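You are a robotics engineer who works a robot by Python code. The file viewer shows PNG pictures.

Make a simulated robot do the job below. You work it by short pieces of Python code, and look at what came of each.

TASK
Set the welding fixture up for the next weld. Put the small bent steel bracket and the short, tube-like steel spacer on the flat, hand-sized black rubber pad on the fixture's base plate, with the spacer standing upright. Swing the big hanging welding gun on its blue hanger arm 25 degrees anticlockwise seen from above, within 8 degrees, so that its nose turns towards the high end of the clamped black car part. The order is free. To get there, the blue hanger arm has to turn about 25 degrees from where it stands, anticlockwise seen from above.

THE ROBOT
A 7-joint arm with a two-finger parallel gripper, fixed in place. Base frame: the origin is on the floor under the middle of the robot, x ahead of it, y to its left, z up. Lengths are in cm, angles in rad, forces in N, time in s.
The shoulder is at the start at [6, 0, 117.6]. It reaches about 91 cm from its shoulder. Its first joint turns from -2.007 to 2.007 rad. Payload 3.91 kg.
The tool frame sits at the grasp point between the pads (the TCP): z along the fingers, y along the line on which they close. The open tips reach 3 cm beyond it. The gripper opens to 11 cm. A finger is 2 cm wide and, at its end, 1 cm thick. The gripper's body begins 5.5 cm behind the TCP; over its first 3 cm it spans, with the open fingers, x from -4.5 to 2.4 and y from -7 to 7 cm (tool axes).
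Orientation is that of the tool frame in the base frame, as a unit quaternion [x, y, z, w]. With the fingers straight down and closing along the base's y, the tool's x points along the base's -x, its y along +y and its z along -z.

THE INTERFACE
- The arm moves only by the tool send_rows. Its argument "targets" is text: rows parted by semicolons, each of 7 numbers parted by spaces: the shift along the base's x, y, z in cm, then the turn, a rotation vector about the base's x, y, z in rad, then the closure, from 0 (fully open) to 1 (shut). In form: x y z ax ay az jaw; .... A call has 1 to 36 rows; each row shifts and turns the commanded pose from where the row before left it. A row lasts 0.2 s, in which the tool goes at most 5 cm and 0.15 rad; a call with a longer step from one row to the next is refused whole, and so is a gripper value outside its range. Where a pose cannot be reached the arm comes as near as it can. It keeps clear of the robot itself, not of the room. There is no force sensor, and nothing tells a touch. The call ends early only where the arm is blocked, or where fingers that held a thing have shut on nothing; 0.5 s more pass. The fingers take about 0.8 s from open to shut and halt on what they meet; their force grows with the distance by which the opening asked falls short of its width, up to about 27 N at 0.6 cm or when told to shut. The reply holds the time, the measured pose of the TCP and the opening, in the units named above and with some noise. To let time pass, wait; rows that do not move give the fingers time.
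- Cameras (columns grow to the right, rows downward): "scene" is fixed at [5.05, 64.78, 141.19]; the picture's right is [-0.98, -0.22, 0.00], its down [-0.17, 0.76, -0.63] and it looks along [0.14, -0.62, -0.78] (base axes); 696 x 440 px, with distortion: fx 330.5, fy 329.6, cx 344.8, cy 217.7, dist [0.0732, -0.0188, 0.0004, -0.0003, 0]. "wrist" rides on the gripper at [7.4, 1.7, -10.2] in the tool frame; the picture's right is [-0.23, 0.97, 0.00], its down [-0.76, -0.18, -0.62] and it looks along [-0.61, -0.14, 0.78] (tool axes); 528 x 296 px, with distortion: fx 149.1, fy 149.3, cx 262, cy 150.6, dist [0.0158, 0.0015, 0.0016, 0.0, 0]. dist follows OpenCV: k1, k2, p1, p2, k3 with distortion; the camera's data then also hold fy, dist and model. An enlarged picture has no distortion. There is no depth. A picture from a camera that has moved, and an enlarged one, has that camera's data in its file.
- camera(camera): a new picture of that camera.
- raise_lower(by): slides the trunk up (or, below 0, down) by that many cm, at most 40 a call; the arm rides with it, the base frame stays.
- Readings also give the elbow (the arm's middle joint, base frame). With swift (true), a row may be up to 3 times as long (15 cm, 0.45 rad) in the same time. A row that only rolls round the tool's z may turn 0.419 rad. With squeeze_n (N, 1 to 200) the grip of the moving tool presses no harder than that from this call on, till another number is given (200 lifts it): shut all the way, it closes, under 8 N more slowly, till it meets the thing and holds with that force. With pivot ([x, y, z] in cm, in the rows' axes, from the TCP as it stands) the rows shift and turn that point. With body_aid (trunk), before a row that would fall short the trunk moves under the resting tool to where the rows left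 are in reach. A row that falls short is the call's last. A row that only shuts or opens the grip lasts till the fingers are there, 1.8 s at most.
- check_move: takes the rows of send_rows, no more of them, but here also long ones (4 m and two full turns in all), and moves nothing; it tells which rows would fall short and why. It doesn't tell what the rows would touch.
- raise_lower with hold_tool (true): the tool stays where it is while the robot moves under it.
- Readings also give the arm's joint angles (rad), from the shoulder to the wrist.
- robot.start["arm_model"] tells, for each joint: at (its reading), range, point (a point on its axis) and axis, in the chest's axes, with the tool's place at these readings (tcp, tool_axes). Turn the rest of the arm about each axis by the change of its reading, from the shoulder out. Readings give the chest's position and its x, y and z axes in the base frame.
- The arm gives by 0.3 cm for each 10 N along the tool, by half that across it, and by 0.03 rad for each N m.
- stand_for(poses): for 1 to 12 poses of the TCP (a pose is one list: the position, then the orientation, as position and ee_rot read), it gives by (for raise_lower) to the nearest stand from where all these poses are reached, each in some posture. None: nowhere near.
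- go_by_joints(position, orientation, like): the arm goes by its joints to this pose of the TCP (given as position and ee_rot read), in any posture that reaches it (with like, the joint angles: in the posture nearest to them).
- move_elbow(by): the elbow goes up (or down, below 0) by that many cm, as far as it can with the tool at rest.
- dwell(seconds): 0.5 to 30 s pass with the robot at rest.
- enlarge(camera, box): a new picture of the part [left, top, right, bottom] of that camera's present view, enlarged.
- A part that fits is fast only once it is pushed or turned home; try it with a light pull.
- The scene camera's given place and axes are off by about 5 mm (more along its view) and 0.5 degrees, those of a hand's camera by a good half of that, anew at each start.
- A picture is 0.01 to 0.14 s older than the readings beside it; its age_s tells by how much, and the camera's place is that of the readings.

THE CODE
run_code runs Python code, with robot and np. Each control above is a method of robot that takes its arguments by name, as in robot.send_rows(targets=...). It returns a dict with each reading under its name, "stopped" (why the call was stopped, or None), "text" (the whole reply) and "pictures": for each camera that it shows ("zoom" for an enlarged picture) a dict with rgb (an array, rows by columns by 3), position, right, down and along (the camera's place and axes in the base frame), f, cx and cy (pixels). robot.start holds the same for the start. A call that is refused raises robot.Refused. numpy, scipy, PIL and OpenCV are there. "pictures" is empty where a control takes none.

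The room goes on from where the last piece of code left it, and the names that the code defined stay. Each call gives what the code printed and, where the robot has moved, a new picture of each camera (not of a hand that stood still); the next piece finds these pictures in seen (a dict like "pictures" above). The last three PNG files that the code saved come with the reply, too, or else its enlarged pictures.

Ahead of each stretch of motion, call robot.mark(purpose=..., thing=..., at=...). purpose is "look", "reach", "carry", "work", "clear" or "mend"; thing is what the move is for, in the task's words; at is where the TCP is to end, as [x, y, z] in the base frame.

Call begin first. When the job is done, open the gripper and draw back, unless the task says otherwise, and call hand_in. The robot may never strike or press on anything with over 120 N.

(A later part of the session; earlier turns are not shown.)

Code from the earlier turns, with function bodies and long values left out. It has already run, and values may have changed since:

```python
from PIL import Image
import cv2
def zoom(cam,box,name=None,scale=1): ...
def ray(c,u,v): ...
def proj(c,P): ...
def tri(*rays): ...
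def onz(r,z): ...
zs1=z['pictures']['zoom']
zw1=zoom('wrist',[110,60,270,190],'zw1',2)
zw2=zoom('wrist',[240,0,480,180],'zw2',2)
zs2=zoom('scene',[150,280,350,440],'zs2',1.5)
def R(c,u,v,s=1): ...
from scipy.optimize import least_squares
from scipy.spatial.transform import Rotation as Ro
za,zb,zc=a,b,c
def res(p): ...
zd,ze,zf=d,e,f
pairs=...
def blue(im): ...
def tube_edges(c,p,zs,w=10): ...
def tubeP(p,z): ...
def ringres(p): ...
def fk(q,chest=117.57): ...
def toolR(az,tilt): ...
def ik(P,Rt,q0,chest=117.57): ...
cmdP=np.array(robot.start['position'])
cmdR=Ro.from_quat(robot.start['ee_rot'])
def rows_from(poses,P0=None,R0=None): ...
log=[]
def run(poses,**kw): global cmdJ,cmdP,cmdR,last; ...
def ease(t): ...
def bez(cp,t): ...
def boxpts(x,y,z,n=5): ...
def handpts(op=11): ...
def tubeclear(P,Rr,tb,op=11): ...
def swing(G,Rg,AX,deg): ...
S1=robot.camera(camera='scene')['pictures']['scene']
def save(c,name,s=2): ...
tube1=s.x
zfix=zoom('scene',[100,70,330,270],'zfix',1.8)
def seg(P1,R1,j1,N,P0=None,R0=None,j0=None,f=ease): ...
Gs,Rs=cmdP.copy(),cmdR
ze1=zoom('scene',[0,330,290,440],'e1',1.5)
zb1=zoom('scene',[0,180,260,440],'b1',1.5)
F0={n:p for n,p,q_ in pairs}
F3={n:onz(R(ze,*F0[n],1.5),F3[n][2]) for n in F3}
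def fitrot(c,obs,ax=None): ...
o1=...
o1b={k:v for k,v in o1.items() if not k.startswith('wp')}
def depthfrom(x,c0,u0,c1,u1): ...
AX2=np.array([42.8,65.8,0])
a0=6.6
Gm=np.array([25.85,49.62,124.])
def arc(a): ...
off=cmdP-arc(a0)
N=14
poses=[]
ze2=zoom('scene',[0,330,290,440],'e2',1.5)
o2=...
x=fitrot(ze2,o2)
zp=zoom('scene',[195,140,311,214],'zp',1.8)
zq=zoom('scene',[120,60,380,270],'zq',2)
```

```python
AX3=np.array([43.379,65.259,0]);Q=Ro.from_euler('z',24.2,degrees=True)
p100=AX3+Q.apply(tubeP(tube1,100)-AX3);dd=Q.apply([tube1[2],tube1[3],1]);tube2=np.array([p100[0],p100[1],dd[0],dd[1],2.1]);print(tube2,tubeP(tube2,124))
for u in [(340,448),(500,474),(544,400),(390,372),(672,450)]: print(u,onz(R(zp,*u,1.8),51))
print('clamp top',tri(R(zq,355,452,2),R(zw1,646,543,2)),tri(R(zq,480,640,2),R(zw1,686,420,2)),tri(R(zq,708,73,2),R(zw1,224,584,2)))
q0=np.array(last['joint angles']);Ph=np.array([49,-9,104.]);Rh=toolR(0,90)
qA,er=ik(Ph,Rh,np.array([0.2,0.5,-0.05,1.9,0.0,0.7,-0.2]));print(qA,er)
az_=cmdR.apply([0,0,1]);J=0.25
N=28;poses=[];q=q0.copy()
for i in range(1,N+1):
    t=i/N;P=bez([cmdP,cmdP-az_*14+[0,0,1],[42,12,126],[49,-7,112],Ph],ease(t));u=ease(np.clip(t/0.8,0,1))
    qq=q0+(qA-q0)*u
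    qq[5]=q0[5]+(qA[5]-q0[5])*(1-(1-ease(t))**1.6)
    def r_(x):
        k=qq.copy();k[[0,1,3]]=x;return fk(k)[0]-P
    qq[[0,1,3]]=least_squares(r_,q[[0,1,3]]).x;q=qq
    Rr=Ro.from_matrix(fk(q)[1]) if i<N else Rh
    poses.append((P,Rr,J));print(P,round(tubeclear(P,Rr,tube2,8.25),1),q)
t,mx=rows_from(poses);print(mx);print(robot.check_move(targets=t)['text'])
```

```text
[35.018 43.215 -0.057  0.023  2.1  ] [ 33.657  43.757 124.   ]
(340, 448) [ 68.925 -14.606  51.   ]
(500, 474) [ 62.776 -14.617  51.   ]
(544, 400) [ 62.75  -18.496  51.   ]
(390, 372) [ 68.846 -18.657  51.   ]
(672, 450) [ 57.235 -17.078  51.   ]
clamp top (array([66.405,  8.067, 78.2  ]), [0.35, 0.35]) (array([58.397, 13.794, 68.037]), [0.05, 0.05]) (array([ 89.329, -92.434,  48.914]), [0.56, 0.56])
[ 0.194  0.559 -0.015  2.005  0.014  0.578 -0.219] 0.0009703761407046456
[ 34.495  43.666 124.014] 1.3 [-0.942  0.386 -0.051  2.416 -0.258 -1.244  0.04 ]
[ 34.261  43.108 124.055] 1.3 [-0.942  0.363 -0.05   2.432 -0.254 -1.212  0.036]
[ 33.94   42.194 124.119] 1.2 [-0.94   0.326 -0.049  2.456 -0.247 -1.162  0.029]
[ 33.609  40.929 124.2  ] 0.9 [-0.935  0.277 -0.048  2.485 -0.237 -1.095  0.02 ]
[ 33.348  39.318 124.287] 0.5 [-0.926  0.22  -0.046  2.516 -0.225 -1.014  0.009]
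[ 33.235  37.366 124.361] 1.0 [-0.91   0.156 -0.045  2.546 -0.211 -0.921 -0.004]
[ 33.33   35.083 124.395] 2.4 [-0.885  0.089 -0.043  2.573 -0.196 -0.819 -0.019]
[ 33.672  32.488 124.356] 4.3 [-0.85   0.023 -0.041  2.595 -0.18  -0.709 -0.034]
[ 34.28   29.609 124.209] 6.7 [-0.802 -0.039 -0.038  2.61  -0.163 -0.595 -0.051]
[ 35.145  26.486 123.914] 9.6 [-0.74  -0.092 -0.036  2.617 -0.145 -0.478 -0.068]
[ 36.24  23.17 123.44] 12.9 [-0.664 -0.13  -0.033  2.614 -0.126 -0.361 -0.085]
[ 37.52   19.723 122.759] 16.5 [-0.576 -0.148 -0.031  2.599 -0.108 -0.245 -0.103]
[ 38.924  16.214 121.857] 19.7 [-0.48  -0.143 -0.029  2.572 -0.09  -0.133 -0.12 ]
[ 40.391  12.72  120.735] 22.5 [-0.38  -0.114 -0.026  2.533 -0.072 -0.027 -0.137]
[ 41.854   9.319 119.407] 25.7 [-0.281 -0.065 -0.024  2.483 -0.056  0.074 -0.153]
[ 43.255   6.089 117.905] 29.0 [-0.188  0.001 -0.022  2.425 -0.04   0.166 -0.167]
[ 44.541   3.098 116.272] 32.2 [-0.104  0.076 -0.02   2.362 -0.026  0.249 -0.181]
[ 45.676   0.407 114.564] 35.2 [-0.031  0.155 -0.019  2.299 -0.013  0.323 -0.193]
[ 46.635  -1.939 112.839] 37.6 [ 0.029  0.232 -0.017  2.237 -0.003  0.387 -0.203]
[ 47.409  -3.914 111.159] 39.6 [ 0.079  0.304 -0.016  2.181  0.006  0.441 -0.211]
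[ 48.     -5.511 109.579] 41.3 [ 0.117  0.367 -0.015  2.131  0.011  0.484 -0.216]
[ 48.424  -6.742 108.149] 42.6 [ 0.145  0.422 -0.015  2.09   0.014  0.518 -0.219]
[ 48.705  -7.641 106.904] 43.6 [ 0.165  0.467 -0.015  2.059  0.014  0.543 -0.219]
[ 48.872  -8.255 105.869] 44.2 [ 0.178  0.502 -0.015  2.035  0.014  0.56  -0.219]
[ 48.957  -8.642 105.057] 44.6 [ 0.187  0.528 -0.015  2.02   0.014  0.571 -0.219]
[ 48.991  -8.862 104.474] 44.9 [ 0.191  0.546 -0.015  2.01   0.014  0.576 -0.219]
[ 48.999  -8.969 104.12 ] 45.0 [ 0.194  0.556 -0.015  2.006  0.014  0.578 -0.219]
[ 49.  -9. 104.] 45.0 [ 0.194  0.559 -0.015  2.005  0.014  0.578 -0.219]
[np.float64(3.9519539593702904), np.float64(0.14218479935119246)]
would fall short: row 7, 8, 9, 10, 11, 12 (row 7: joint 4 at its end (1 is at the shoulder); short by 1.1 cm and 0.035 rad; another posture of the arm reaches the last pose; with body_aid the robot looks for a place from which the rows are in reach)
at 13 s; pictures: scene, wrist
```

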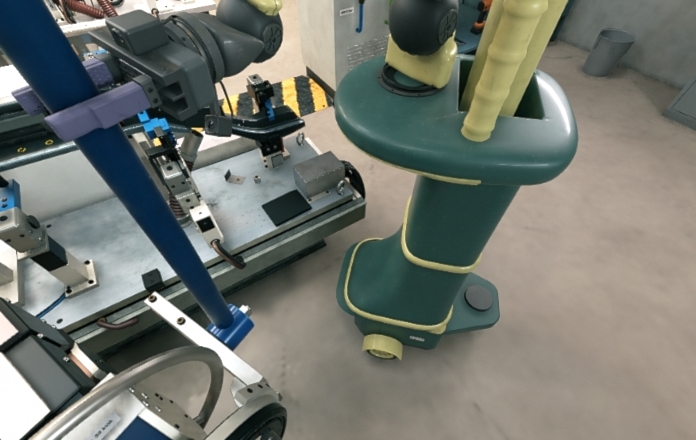

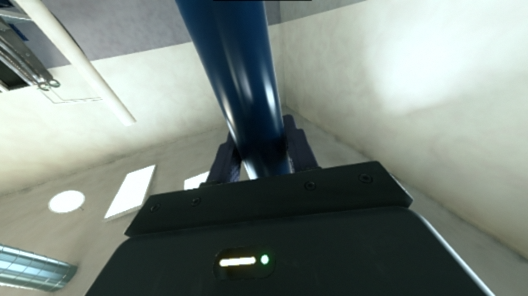

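```python
Ph=np.array([55,-11,102.])
qA,er=ik(Ph,Rh,np.array([0.2,0.6,-0.05,1.9,0.0,0.7,-0.2]));print(qA,er)
N=28;poses=[];q=q0.copy()
for i in range(1,N+1):
    t=i/N;P=bez([cmdP,cmdP-az_*13+[0,0,2],[56,24,128],[55,-8,112],Ph],ease(t));u=ease(np.clip(t/0.8,0,1))
    qq=q0+(qA-q0)*u
    qq[5]=q0[5]+(qA[5]-q0[5])*(1-(1-ease(t))**1.7)
    def r_(x):
        k=qq.copy();k[[0,1,3]]=x;return fk(k)[0]-P
    qq[[0,1,3]]=least_squares(r_,q[[0,1,3]]).x;q=qq
    Rr=Ro.from_matrix(fk(q)[1]) if i<N else Rh
    J=0.3*ease(np.clip((t-0.4)/0.4,0,1))
    poses.append((P,Rr,J));print(P,round(tubeclear(P,Rr,tube2,11),1),q)
t,mx=rows_from(poses);print(mx);print(robot.check_move(targets=t)['text'])
```

```text
[ 0.211  0.707 -0.014  1.771  0.014  0.664 -0.232] 0.0007277167585603327
[ 34.502  43.68  124.029] 2.7 [-0.942  0.386 -0.051  2.415 -0.258 -1.243  0.04 ]
[ 34.302  43.173 124.113] 2.7 [-0.942  0.362 -0.05   2.429 -0.254 -1.208  0.036]
[ 34.07   42.368 124.247] 2.5 [-0.94   0.324 -0.049  2.448 -0.247 -1.152  0.029]
[ 33.921  41.295 124.421] 2.1 [-0.935  0.278 -0.048  2.468 -0.237 -1.078  0.019]
[ 33.971  39.98  124.619] 1.4 [-0.926  0.225 -0.046  2.484 -0.225 -0.988  0.007]
[ 34.319  38.434 124.816] 0.5 [-0.909  0.171 -0.044  2.495 -0.212 -0.886 -0.007]
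[ 35.029  36.661 124.979] 0.2 [-0.883  0.119 -0.042  2.498 -0.196 -0.773 -0.022]
[ 36.126  34.65  125.067] 1.1 [-0.846  0.073 -0.04   2.491 -0.18  -0.654 -0.038]
[ 37.592  32.384 125.032] 3.0 [-0.798  0.037 -0.038  2.475 -0.163 -0.53  -0.055]
[ 39.369  29.849 124.828] 5.9 [-0.739  0.013 -0.035  2.45  -0.145 -0.404 -0.073]
[ 41.368  27.035 124.411] 9.4 [-0.67   0.004 -0.033  2.416 -0.127 -0.278 -0.092]
[ 43.484  23.947 123.747] 13.1 [-0.591  0.012 -0.03   2.374 -0.108 -0.156 -0.11 ]
[ 45.604  20.609 122.815] 16.6 [-0.506  0.035 -0.028  2.326 -0.09  -0.038 -0.128]
[ 47.622  17.072 121.611] 20.3 [-0.417  0.072 -0.025  2.273 -0.073  0.074 -0.146]
[ 49.448  13.405 120.15 ] 24.2 [-0.327  0.122 -0.023  2.216 -0.056  0.177 -0.162]
[ 51.02    9.703 118.467] 28.2 [-0.238  0.182 -0.021  2.158 -0.04   0.271 -0.178]
[ 52.302   6.071 116.61 ] 31.9 [-0.153  0.248 -0.019  2.1   -0.026  0.355 -0.192]
[ 53.289   2.624 114.642] 35.2 [-0.075  0.317 -0.017  2.043 -0.013  0.428 -0.205]
[ 53.999  -0.533 112.635] 38.3 [-0.005  0.386 -0.016  1.989 -0.003  0.491 -0.215]
[ 54.473  -3.307 110.66 ] 41.1 [ 0.055  0.452 -0.015  1.939  0.005  0.542 -0.224]
[ 54.759  -5.637 108.787] 43.4 [ 0.104  0.512 -0.014  1.894  0.011  0.583 -0.229]
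[ 54.911  -7.49  107.075] 45.3 [ 0.142  0.565 -0.014  1.857  0.014  0.614 -0.232]
[ 54.978  -8.876 105.571] 46.6 [ 0.169  0.609 -0.014  1.827  0.014  0.636 -0.232]
[ 55.     -9.837 104.31 ] 47.6 [ 0.188  0.645 -0.014  1.804  0.014  0.65  -0.232]
[ 55.002 -10.445 103.313] 48.2 [ 0.2    0.673 -0.014  1.788  0.014  0.659 -0.232]
[ 55.001 -10.789 102.59 ] 48.5 [ 0.207  0.692 -0.014  1.778  0.014  0.663 -0.232]
[ 55.    -10.953 102.15 ] 48.6 [ 0.21   0.703 -0.014  1.772  0.014  0.664 -0.232]
[ 55. -11. 102.] 48.7 [ 0.211  0.707 -0.014  1.771  0.014  0.664 -0.232]
[np.float64(4.360488338572452), np.float64(0.13353749289467806)]
every row is in reach
at 13 s; pictures: scene, wrist
```

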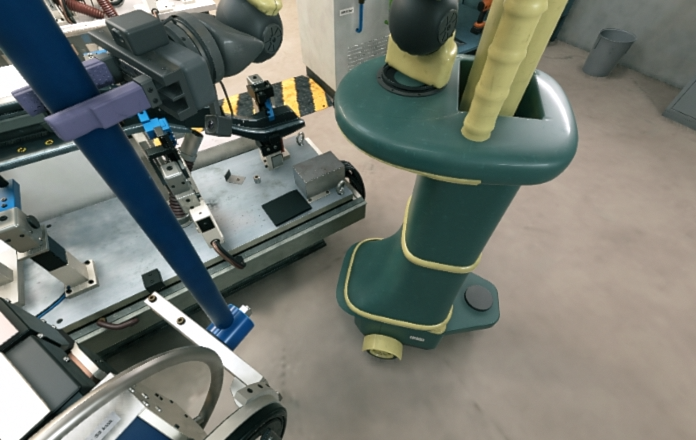

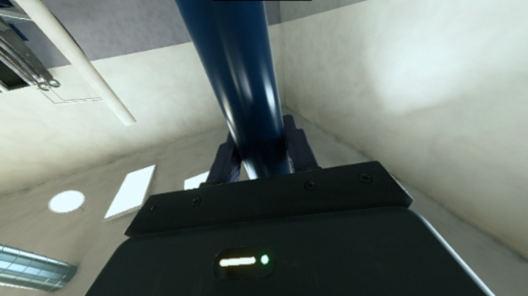

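```python
def mk(l1,l2,h,ex,N=29):
    poses=[];q=q0.copy();cl=9;q4=0
    for i in range(1,N+1):
        t=i/N;P=bez([cmdP,cmdP-az_*l1+[-1,0,h/2],cmdP-az_*l2+[3,0,h],[58,16,126],[55,-9,110],Ph],ease(t));u=ease(np.clip(t/0.8,0,1))
        qq=q0+(qA-q0)*u
        qq[5]=q0[5]+(qA[5]-q0[5])*(1-(1-ease(t))**ex)
        def r_(x):
            k=qq.copy();k[[0,1,3]]=x;return fk(k)[0]-P
        qq[[0,1,3]]=least_squares(r_,q[[0,1,3]]).x;q=qq
        Rr=Ro.from_matrix(fk(q)[1]) if i<N else Rh
        J=0.3*ease(np.clip((t-0.45)/0.4,0,1))
        poses.append((P,Rr,J));cl=min(cl,tubeclear(P,Rr,tube2,11));q4=max(q4,q[3])
    return poses,cl,q4
for prm in [(12,14,3,1.7),(12,14,5,2.0),(12,12,4,2.0),(14,10,4,2.0),(14,12,6,1.8),(14,12,3,2.2)]:
    ps,cl,q4=mk(*prm);print(prm,round(cl,2),round(q4,3),rows_from(ps)[1])
```

```text
(12, 14, 3, 1.7) 2.56 2.538 [np.float64(4.609574572011392), np.float64(0.13578692424642794)]
(12, 14, 5, 2.0) 2.53 2.516 [np.float64(4.658705154905948), np.float64(0.13647135259696963)]
(12, 12, 4, 2.0) 2.48 2.511 [np.float64(4.686969137984303), np.float64(0.1351686468866516)]
(14, 10, 4, 2.0) 2.63 2.524 [np.float64(4.705515179252797), np.float64(0.1344069827302776)]
(14, 12, 6, 1.8) 2.62 2.539 [np.float64(4.702287813635347), np.float64(0.13810680395753752)]
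(14, 12, 3, 2.2) 2.66 2.522 [np.float64(4.627726713344127), np.float64(0.1323026330320045)]
at 13 s; pictures: none, as the robot has not moved
```

```python
poses,cl,q4=mk(12,12,4,2.0)
ck=robot.check_move(targets=rows_from(poses)[0])['text'];print(ck)
if ck.startswith('every row'):
    robot.mark(purpose='clear',thing='blue hanger arm',at=[float(v) for v in cmdP])
    run([(cmdP,cmdR,0.0)])
    if last['opening']>10.5:
        robot.mark(purpose='reach',thing='small bent steel bracket',at=[66,-16,55])
        run(poses)
        W2=robot.camera(camera='wrist')['pictures']['wrist'];save(W2,'w2',2.5)
        ze3=zoom('scene',[0,330,290,440],'e3',1.5)
```

```text
every row is in reach
clock: 14.2
position: [34.54, 43.77, 123.98]
ee_rot: [-0.398, 0.584, 0.362, 0.608]
opening: 10.96
joint angles: [-0.949, 0.389, -0.052, 2.414, -0.251, -1.246, 0.042]
elbow: [16.69, 14.81, 152.4]
joints allow a turn about the tool's z of: [5.236, -3.84]
trunk travel left (down, up): [-76.1, 22.9]
chest position: [0.02, -0.02, 117.5]
chest axes: [[1.0, 0.0002, -0.0001], [-0.0002, 1.0, 0.0], [0.0001, 0.0, 1.0]]
stopped None cmd [ 34.582  43.856 124.   ] err [-0.042 -0.086 -0.02 ] [-0.003  0.001  0.001]
clock: 20.5
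position: [54.8, -10.95, 101.94]
ee_rot: [-0.001, 1.0, 0.0, 0.0]
opening: 7.85
joint angles: [0.124, 0.709, -0.14, 1.778, 0.147, 0.663, -0.347]
elbow: [33.71, -3.94, 144.7]
joints allow a turn about the tool's z of: [4.189, -3.665]
trunk travel left (down, up): [-76.1, 22.9]
chest position: [0.11, -0.05, 117.7]
chest axes: [[1.0, 0.0002, -0.0001], [-0.0002, 1.0, 0.0], [0.0001, 0.0, 1.0]]
stopped None cmd [ 55. -11. 102.] err [-0.2   0.05 -0.06] [-0.     0.     0.002]
at 20 s; pictures: scene, wrist, w2.png, e3.png
```

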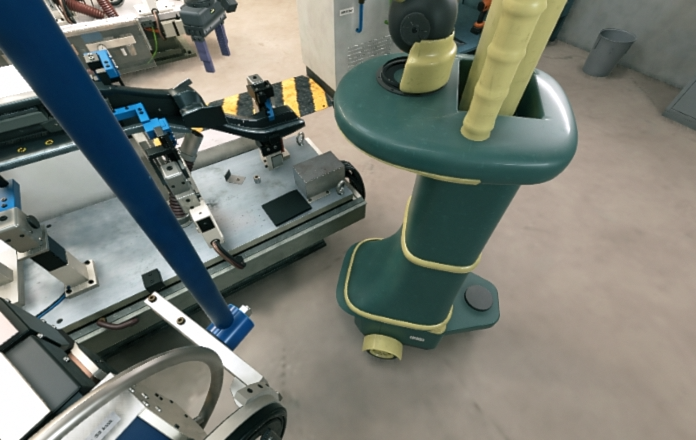

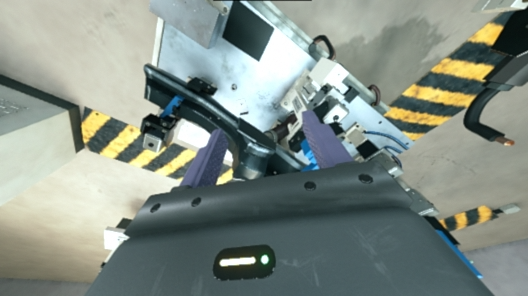

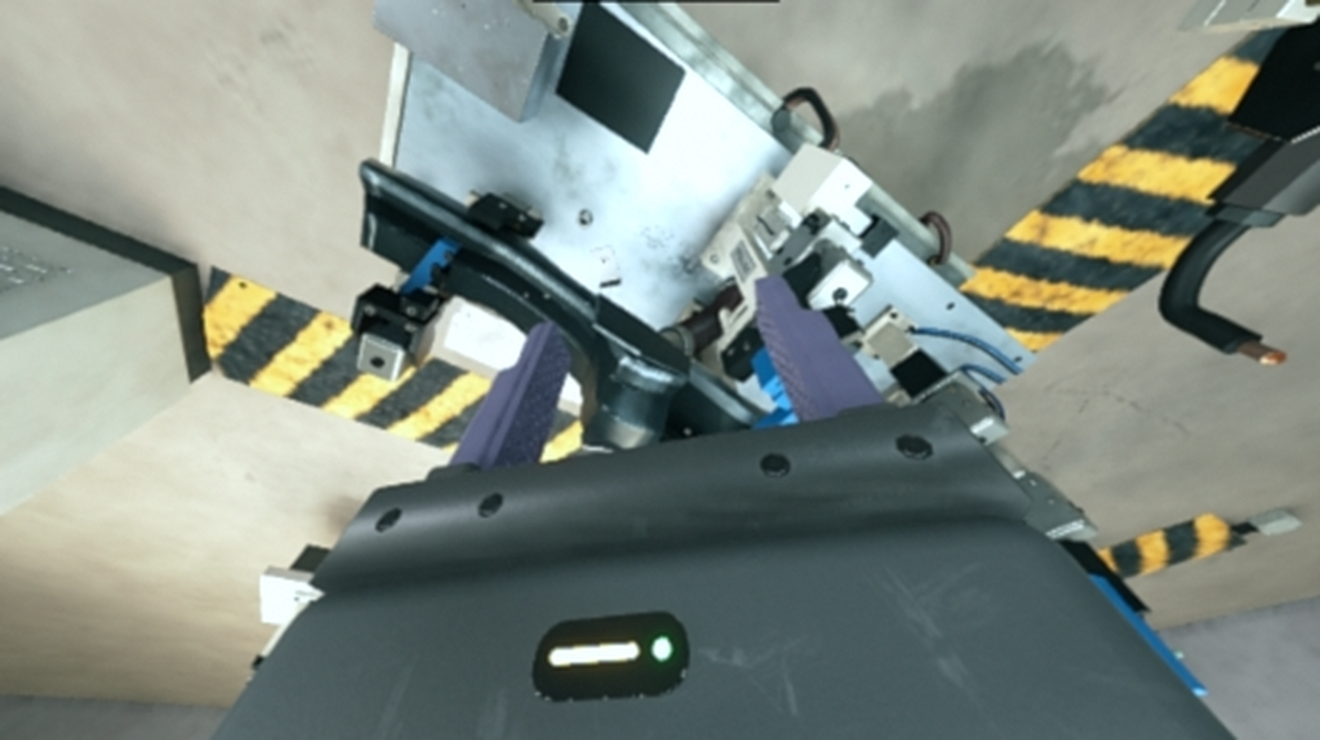

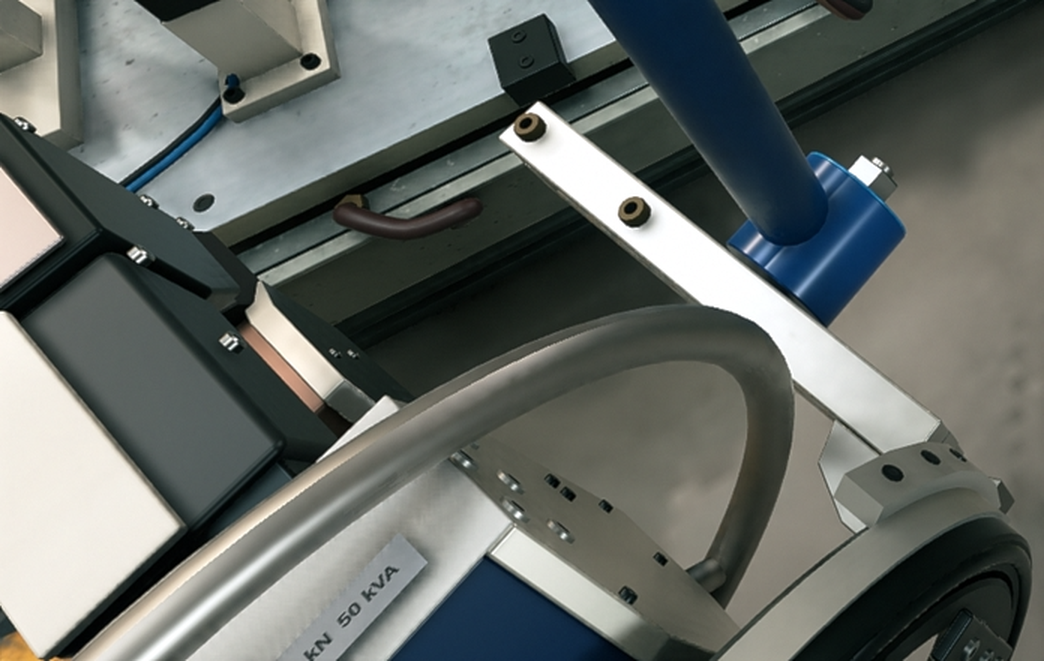

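```python
zA=zoom('wrist',[150,0,370,180],'zA',2.6)
zB=zoom('wrist',[195,72,283,122],'zB',2.4)
zC=zoom('scene',[110,60,320,200],'zC',2)
```

```text
at 20 s; pictures: zA.png, zB.png, zC.png
```

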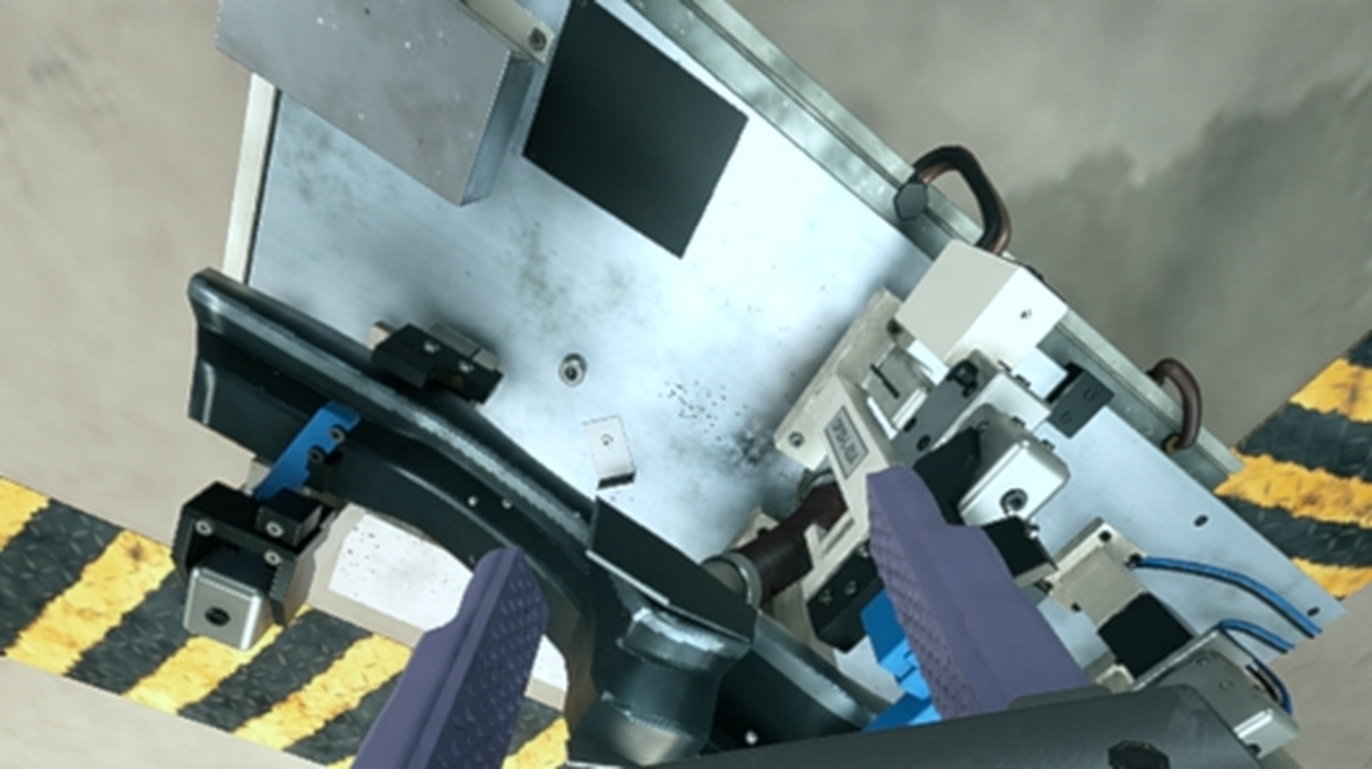

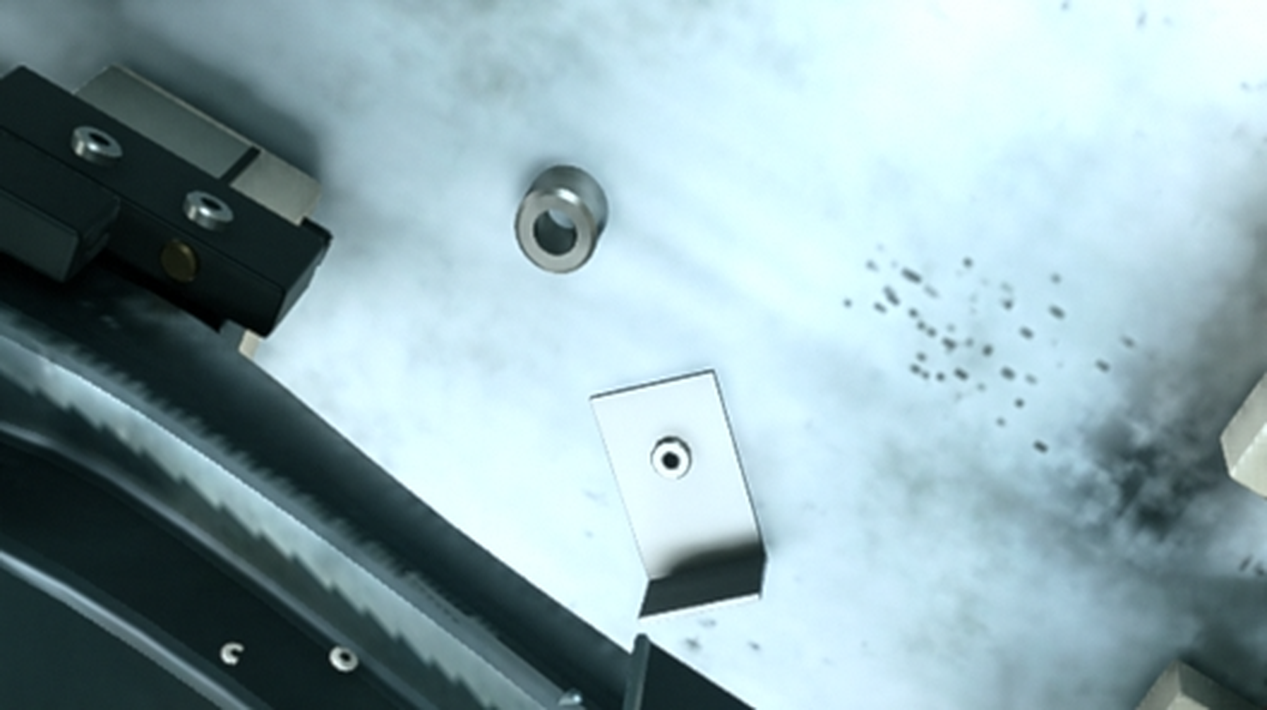

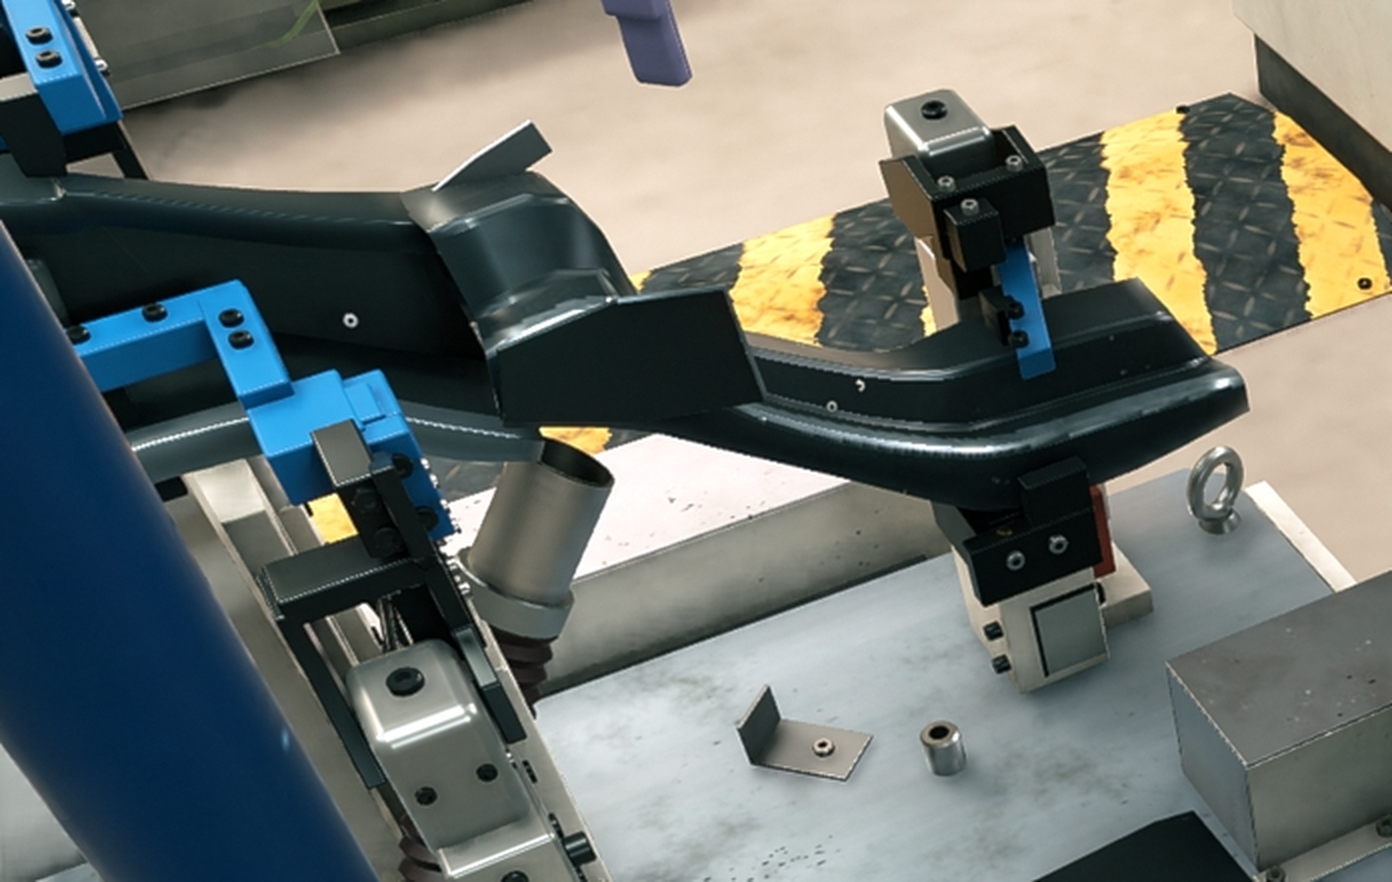

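```python
zD=zoom('wrist',[195,0,300,66],'zD',2.4)
zE=zoom('wrist',[175,70,330,180],'zE',2.6)
zF=zoom('scene',[240,165,356,239],'zF',1.8)
```

```text
at 20 s; pictures: zD.png, zE.png, zF.png
```

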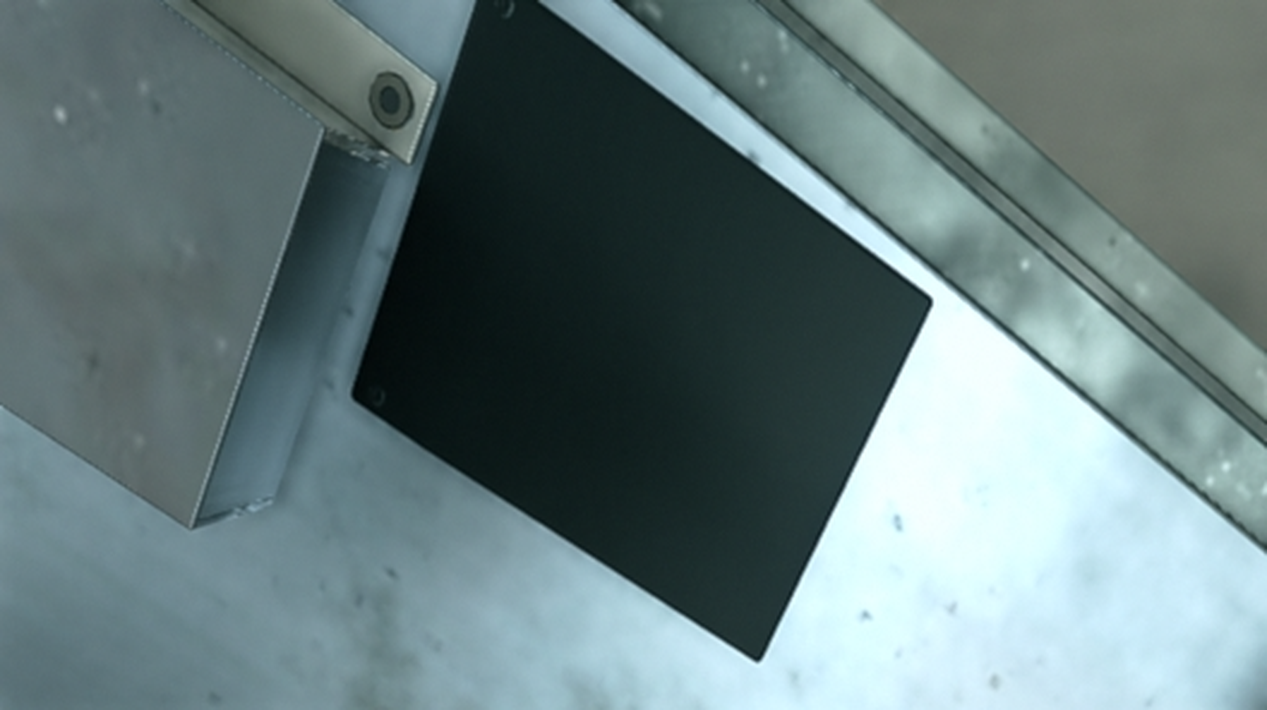

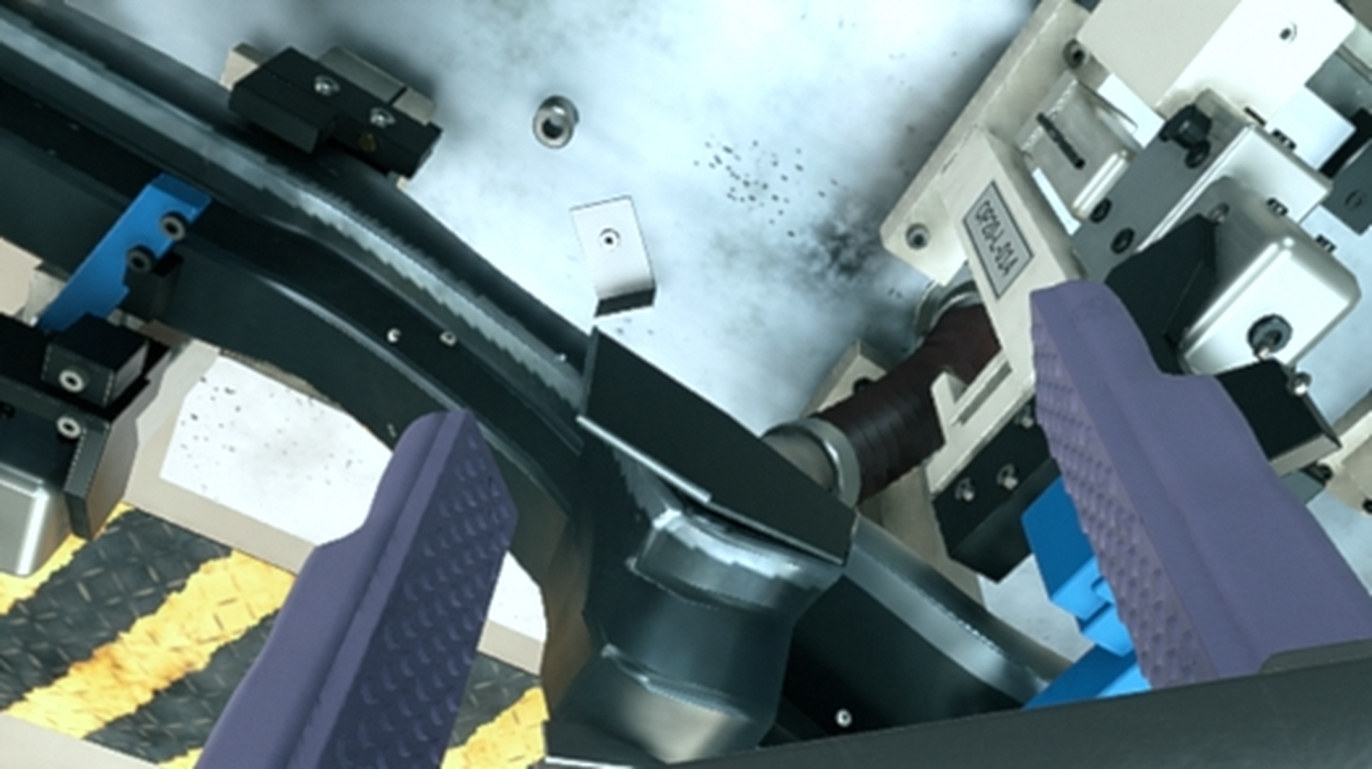

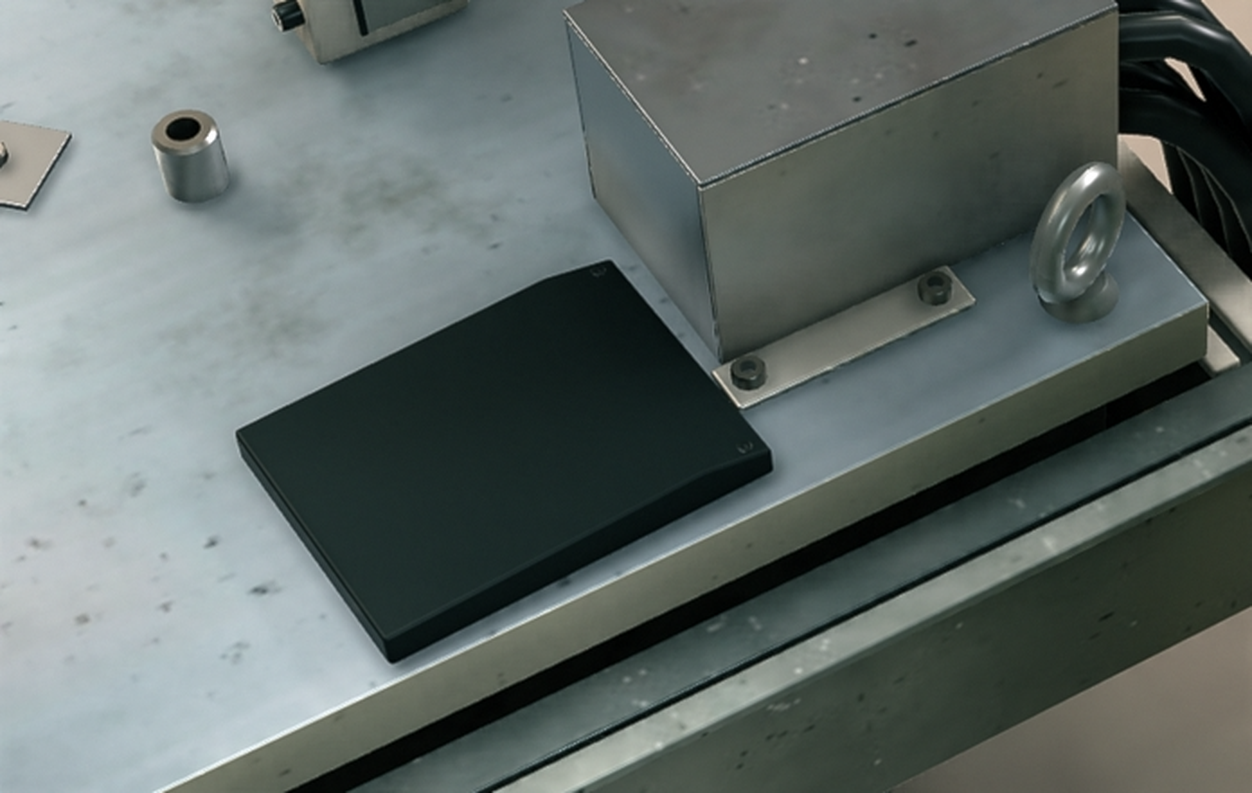

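```python
for c_ in (zp,zq,zC,zF,ze,zs1,zs2,zb,za,zfix): c_['cam']='s'
for c_ in (zA,zB,zD,zE,zw1,zw2,zf,zc): c_['cam']='w'
OB={}
def add(n,*l): OB.setdefault(n,[]).extend([(c_,np.array([(u+0.5)/s_-0.5,(v+0.5)/s_-0.5])) for c_,u,v,s_ in l])
add('sp',(zp,656,395,1.8),(zB,555,231,2.4),(zw1,484,384,2))
add('nut',(zp,460,415,1.8),(zB,670,460,2.4))
for n,a_,b_ in [('b1',(500,473),(713,371)),('b2',(544,400),(591,398)),('ft1',(317,387),(760,597)),('ft2',(367,314),(639,619)),('fb1',(342,447),(767,553)),('sb1',(786,106),(209,208)),('sb2',(858,79),(97,142)),('brass',(766,54),(178,262)),('d1',(265,643),(1041,447)),('d2',(353,690),(1103,366)),('d3',(458,614),(911,275))]: add(n,(zp,*a_,1.8),(zB,*b_,2.4))
for n,a_,b_ in [('padD',(236,433),(759,661)),('padC',(386,640),(932,301)),('scrA',(598,270),(377,397)),('scrB',(745,447),(504,8)),('bolt1',(748,367),(391,99)),('box1',(701,184),(323,130)),('box2',(566,12),(191,527)),('d4',(211,542),(898,522))]: add(n,(zF,*a_,1.8),(zD,*b_,2.4))
add('padD',(zw1,545,322,2));add('bolt1',(zw1,427,219,2));add('box1',(zw1,390,262,2));add('box2',(zw1,376,323,2))
for n,a_,b_ in [('c1',(860,385),(394,335)),('c2',(832,406),(448,338)),('c3',(350,320),(843,717)),('ear1',(765,402),(597,329)),('ear2',(727,288),(580,419)),('ear3',(612,300),(711,498)),('ear4',(497,350),(843,564)),('ear5',(503,422),(858,515)),('clb',(405,680),(1270,335))]: add(n,(zC,*a_,2),(zE,*b_,2.6))
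add('clb',(zw1,646,543,2));add('clh',(zq,480,640,2),(zE,1288,32,2.6),(zw1,686,420,2))
add('fcl',(zC,934,108,2),(zA,218,617,2.6),(zw1,224,584,2));add('cend',(zC,1250,410,2),(zA,212,267,2.6))
for n,p,q_ in pairs:
    if n!='h4': add('g_'+n,(ze,*p,1.5),(zf,*q_,2))
def corr(c,x):
    y=x[:6] if c['cam']=='s' else x[6:12]
    M=np.stack([c['right'],c['down'],c['along']],1);M2=M@Ro.from_rotvec(y[3:]).as_matrix()
    d=dict(c);d['position']=c['position']+M@y[:3];d['right'],d['down'],d['along']=M2.T;return d
sig=np.array([.35,.35,.6,.006,.006,.006,.2,.2,.3,.0035,.0035,.0035])
KN=[]  # known points: (cam, uv, P)
def bundle():
    def pts(x): return {n:tri(*[ray(corr(c_,x),*u) for c_,u in l])[0] for n,l in OB.items()}
    def r_(y):
        x=y*sig;P=pts(x)
        return np.concatenate([y]+[(proj(corr(c_,x),P[n])-u)/0.7 for n,l in OB.items() for c_,u in l]+[(proj(corr(c_,x),Pk)-u)/sg for c_,u,Pk,sg in KN])
    o=least_squares(r_,np.zeros(12),loss='soft_l1',f_scale=2,diff_step=None,x_scale=1,jac='3-point');x=o.x*sig;return x,pts(x)
X,PT=bundle();print(X/sig)
for n in PT:
    if not n.startswith('g_'): print(n,PT[n],[float(np.linalg.norm(proj(corr(c_,X),PT[n])-u).round(1)) for c_,u in OB[n]],tri(*[ray(c_,*u) for c_,u in OB[n]])[0])
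```

```text
[ 0.458  1.049 -0.183 -0.163 -0.744  0.012 -0.294  0.527  0.053 -1.127
 -0.615 -1.584]
sp [ 64.213 -26.979  42.317] [1.2, 0.8, 0.5] [ 63.463 -26.383  42.877]
nut [ 72.94  -26.191  40.178] [0.2, 0.0] [ 71.778 -25.419  41.803]
b1 [ 70.43  -23.948  39.6  ] [0.9, 0.7] [ 69.353 -23.246  41.182]
b2 [ 70.438 -28.353  39.495] [0.7, 0.5] [ 69.314 -27.524  41.144]
ft1 [ 77.37  -24.011  42.868] [0.5, 0.2] [ 76.125 -23.299  44.443]
ft2 [ 77.261 -28.412  42.837] [0.2, 0.0] [ 75.959 -27.561  44.489]
fb1 [ 77.222 -23.962  39.608] [0.1, 0.1] [ 75.975 -23.244  41.238]
sb1 [ 59.1   -33.098  52.944] [0.2, 0.1] [ 58.266 -32.221  54.291]
sb2 [ 56.935 -35.225  52.952] [0.3, 0.5] [ 56.144 -34.311  54.281]
brass [ 59.8   -33.744  54.815] [0.2, 0.0] [ 58.944 -32.839  56.154]
d1 [ 75.609 -13.539  39.438] [0.4, 0.2] [ 74.519 -13.095  40.911]
d2 [ 71.91  -11.276  40.245] [17.7, 14.5] [ 70.906 -10.88   41.688]
d3 [ 68.934 -16.577  39.421] [0.1, 0.1] [ 67.963 -16.065  40.894]
padD [ 56.956 -13.429  40.684] [1.1, 0.1, 0.3] [ 56.327 -12.956  41.259]
padC [48.047 -5.262 40.736] [0.1, 0.2] [47.545 -4.975 41.951]
scrA [ 46.284 -24.458  40.762] [0.1, 0.0] [ 45.732 -23.831  42.073]
scrB [ 38.097 -16.995  40.589] [0.1, 0.0] [ 37.699 -16.516  41.792]
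bolt1 [ 39.236 -21.232  40.165] [0.7, 0.7, 0.3] [ 38.743 -20.675  40.688]
box1 [ 40.472 -21.838  49.524] [3.2, 0.6, 0.9] [ 40.008 -21.359  49.899]
box2 [ 48.159 -29.743  49.181] [1.0, 0.7, 0.5] [ 47.61  -29.203  49.56 ]
d4 [54.346 -7.208 42.515] [11.7, 9.7] [53.749 -6.908 43.722]
c1 [ 65.898 -31.685  66.217] [0.1, 0.2] [ 64.864 -30.738  67.495]
c2 [ 66.533 -29.132  66.402] [0.1, 0.1] [ 65.514 -28.281  67.64 ]
c3 [ 82.1   -13.444  80.042] [0.2, 0.3] [ 81.017 -13.17   80.759]
ear1 [ 64.649 -20.145  73.174] [0.3, 0.2] [ 63.803 -19.619  74.16 ]
ear2 [ 64.608 -19.883  80.271] [1.0, 1.0] [ 63.742 -19.347  81.179]
ear3 [ 68.308 -15.911  81.499] [1.0, 1.1] [ 67.423 -15.523  82.312]
ear4 [ 72.853 -11.897  80.672] [0.4, 0.3] [ 71.954 -11.646  81.411]
ear5 [ 73.575 -11.126  76.839] [0.4, 0.4] [ 72.671 -10.884  77.629]
clb [69.808  5.671 75.142] [0.6, 0.4, 0.1] [69.315  5.763 75.347]
clh [62.779 10.524 62.426] [0.7, 0.9, 0.8] [62.285 10.674 62.784]
fcl [ 67.827 -51.703  72.859] [0.3, 0.1, 0.3] [ 67.13  -51.123  72.952]
cend [ 47.395 -47.648  56.123] [0.3, 0.2] [ 46.786 -46.589  57.257]
at 20 s; pictures: none, as the robot has not moved
```

```python
for n in('d2','d4'): OB.pop(n)
add('blkT',(zp,697,72,1.8),(zB,270,334,2.4));add('blkB',(zp,732,183,1.8),(zB,331,236,2.4));add('pilB',(zp,793,329,1.8),(zB,320,188,2.4))
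X,PT=bundle();print(X/sig)
th=np.radians(44.2);U=np.array([np.cos(th),np.sin(th),0]);V=np.array([np.sin(th),-np.cos(th),0])
uvz=lambda P:np.array([P@U,P@V,P[2]])
for n in('blkT','blkB','pilB','sp','nut','ear1','cend','padD','padC','scrA','scrB','d1','d3'):print(n,PT[n],uvz(PT[n]))
def RC(c_,u,v,s_): return R(corr(c_,X),u,v,s_)
def fan(c1,l1,s1,c2,l2,s2):
    l2=np.array(l2,float);tt=np.linspace(0,len(l2)-1,300);r2=[RC(c2,np.interp(t,range(len(l2)),l2[:,0]),np.interp(t,range(len(l2)),l2[:,1]),s2) for t in tt]
    out=[]
    for p in l1:
        r1=RC(c1,*p,s1);b=min((tri(r1,r) for r in r2),key=lambda a:a[1][0]);print(p,b[0],uvz(b[0]),b[1][0]);out.append(b[0])
    return out
car=fan(zC,[(640,426),(700,445),(750,459),(800,472),(850,484),(900,495),(940,505),(980,512)],2,zE,[(740,455),(590,345),(500,275),(400,192),(310,150),(230,112)],2.6)
print('hose',[uvz(tri(RC(zC,*a_,2),RC(zE,*b_,2.6))[0]) for a_,b_ in [((518,590),(815,465))]])
im=(255*(zF['rgb']/255.*3).clip(0,1)**0.7).astype(np.uint8);save(im,'padE',1.8)
im=(255*(zD['rgb']/255.*3).clip(0,1)**0.7).astype(np.uint8);save(im,'padW',2)
# hand model overlay on the earlier scene picture
S1['cam']='s';c_=corr(S1,X);im=cv2.resize(S1['rgb'],None,fx=4,fy=4,interpolation=cv2.INTER_CUBIC)
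P_=np.array(log[0]['position']);R_=Ro.from_quat(log[0]['ee_rot'])
for zz,rad in[(-12,4),(-14,4.5),(-17,3.5),(-20.5,3.5)]:
    for a_ in np.linspace(0,6.28,60):
        u=(proj(c_,P_+R_.apply([rad*np.cos(a_),rad*np.sin(a_),zz]))+.5)*4;cv2.circle(im,tuple(int(k) for k in u),1,(255,0,0),-1)
for bx in [((-4.5,2.4),(-7,7),(-8.5,-5.5)),((-1,1),(5.5,6.5),(0,3)),((6,10),(-0.3,3.7),(-13.5,-9.5))]:
    import itertools
    cs=list(itertools.product(*bx))
    for a_,b_ in itertools.combinations(cs,2):
        if sum(i!=j for i,j in zip(a_,b_))==1: cv2.line(im,*[tuple(int(k) for k in (proj(c_,P_+R_.apply(p))+.5)*4) for p in(a_,b_)],(0,255,0),1)
Image.fromarray(im[0:900,600:2000]).save('hand.png')
```

```text
[ 0.319  1.089 -0.152 -0.158 -0.689 -0.043 -0.333  0.483 -0.028 -1.148
 -0.512 -1.549]
blkT [ 62.053 -32.212  54.728] [22.03  66.354 54.728]
blkB [ 61.041 -31.082  50.411] [22.092 64.839 50.411]
pilB [ 62.011 -34.705  39.32 ] [20.261 68.112 39.32 ]
sp [ 64.213 -26.962  42.3  ] [27.238 64.096 42.3  ]
nut [ 72.939 -26.176  40.153] [34.042 69.617 40.153]
ear1 [ 64.663 -20.144  73.134] [32.314 59.523 73.134]
cend [ 47.392 -47.627  56.119] [ 0.772 67.184 56.119]
padD [ 56.95  -13.406  40.678] [31.482 49.314 40.678]
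padC [48.036 -5.239 40.739] [30.785 37.245 40.739]
scrA [ 46.276 -24.437  40.761] [16.139 49.781 40.761]
scrB [ 38.088 -16.973  40.595] [15.473 38.722 40.595]
d1 [ 75.603 -13.518  39.421] [44.776 62.399 39.421]
d3 [ 68.927 -16.557  39.406] [37.872 59.924 39.406]
(640, 426) [ 70.476 -17.012  72.904] [38.665 61.33  72.904] 0.0
(700, 445) [ 69.286 -19.776  69.874] [35.885 62.481 69.874] 0.03
(750, 459) [ 68.153 -22.131  67.405] [33.43  63.38  67.405] 0.03
(800, 472) [ 66.855 -24.436  65.023] [30.894 64.128 65.023] 0.01
(850, 484) [ 65.422 -26.87   62.585] [28.169 64.873 62.585] 0.01
(900, 495) [ 63.781 -29.251  60.253] [25.333 65.437 60.253] 0.01
(940, 505) [ 62.436 -31.312  58.159] [22.931 65.976 58.159] 0.02
(980, 512) [ 61.325 -33.924  55.797] [20.314 67.074 55.797] 0.01
hose [array([47.77 , 65.454, 62.741])]
at 20 s; pictures: padE.png, padW.png, hand.png
```

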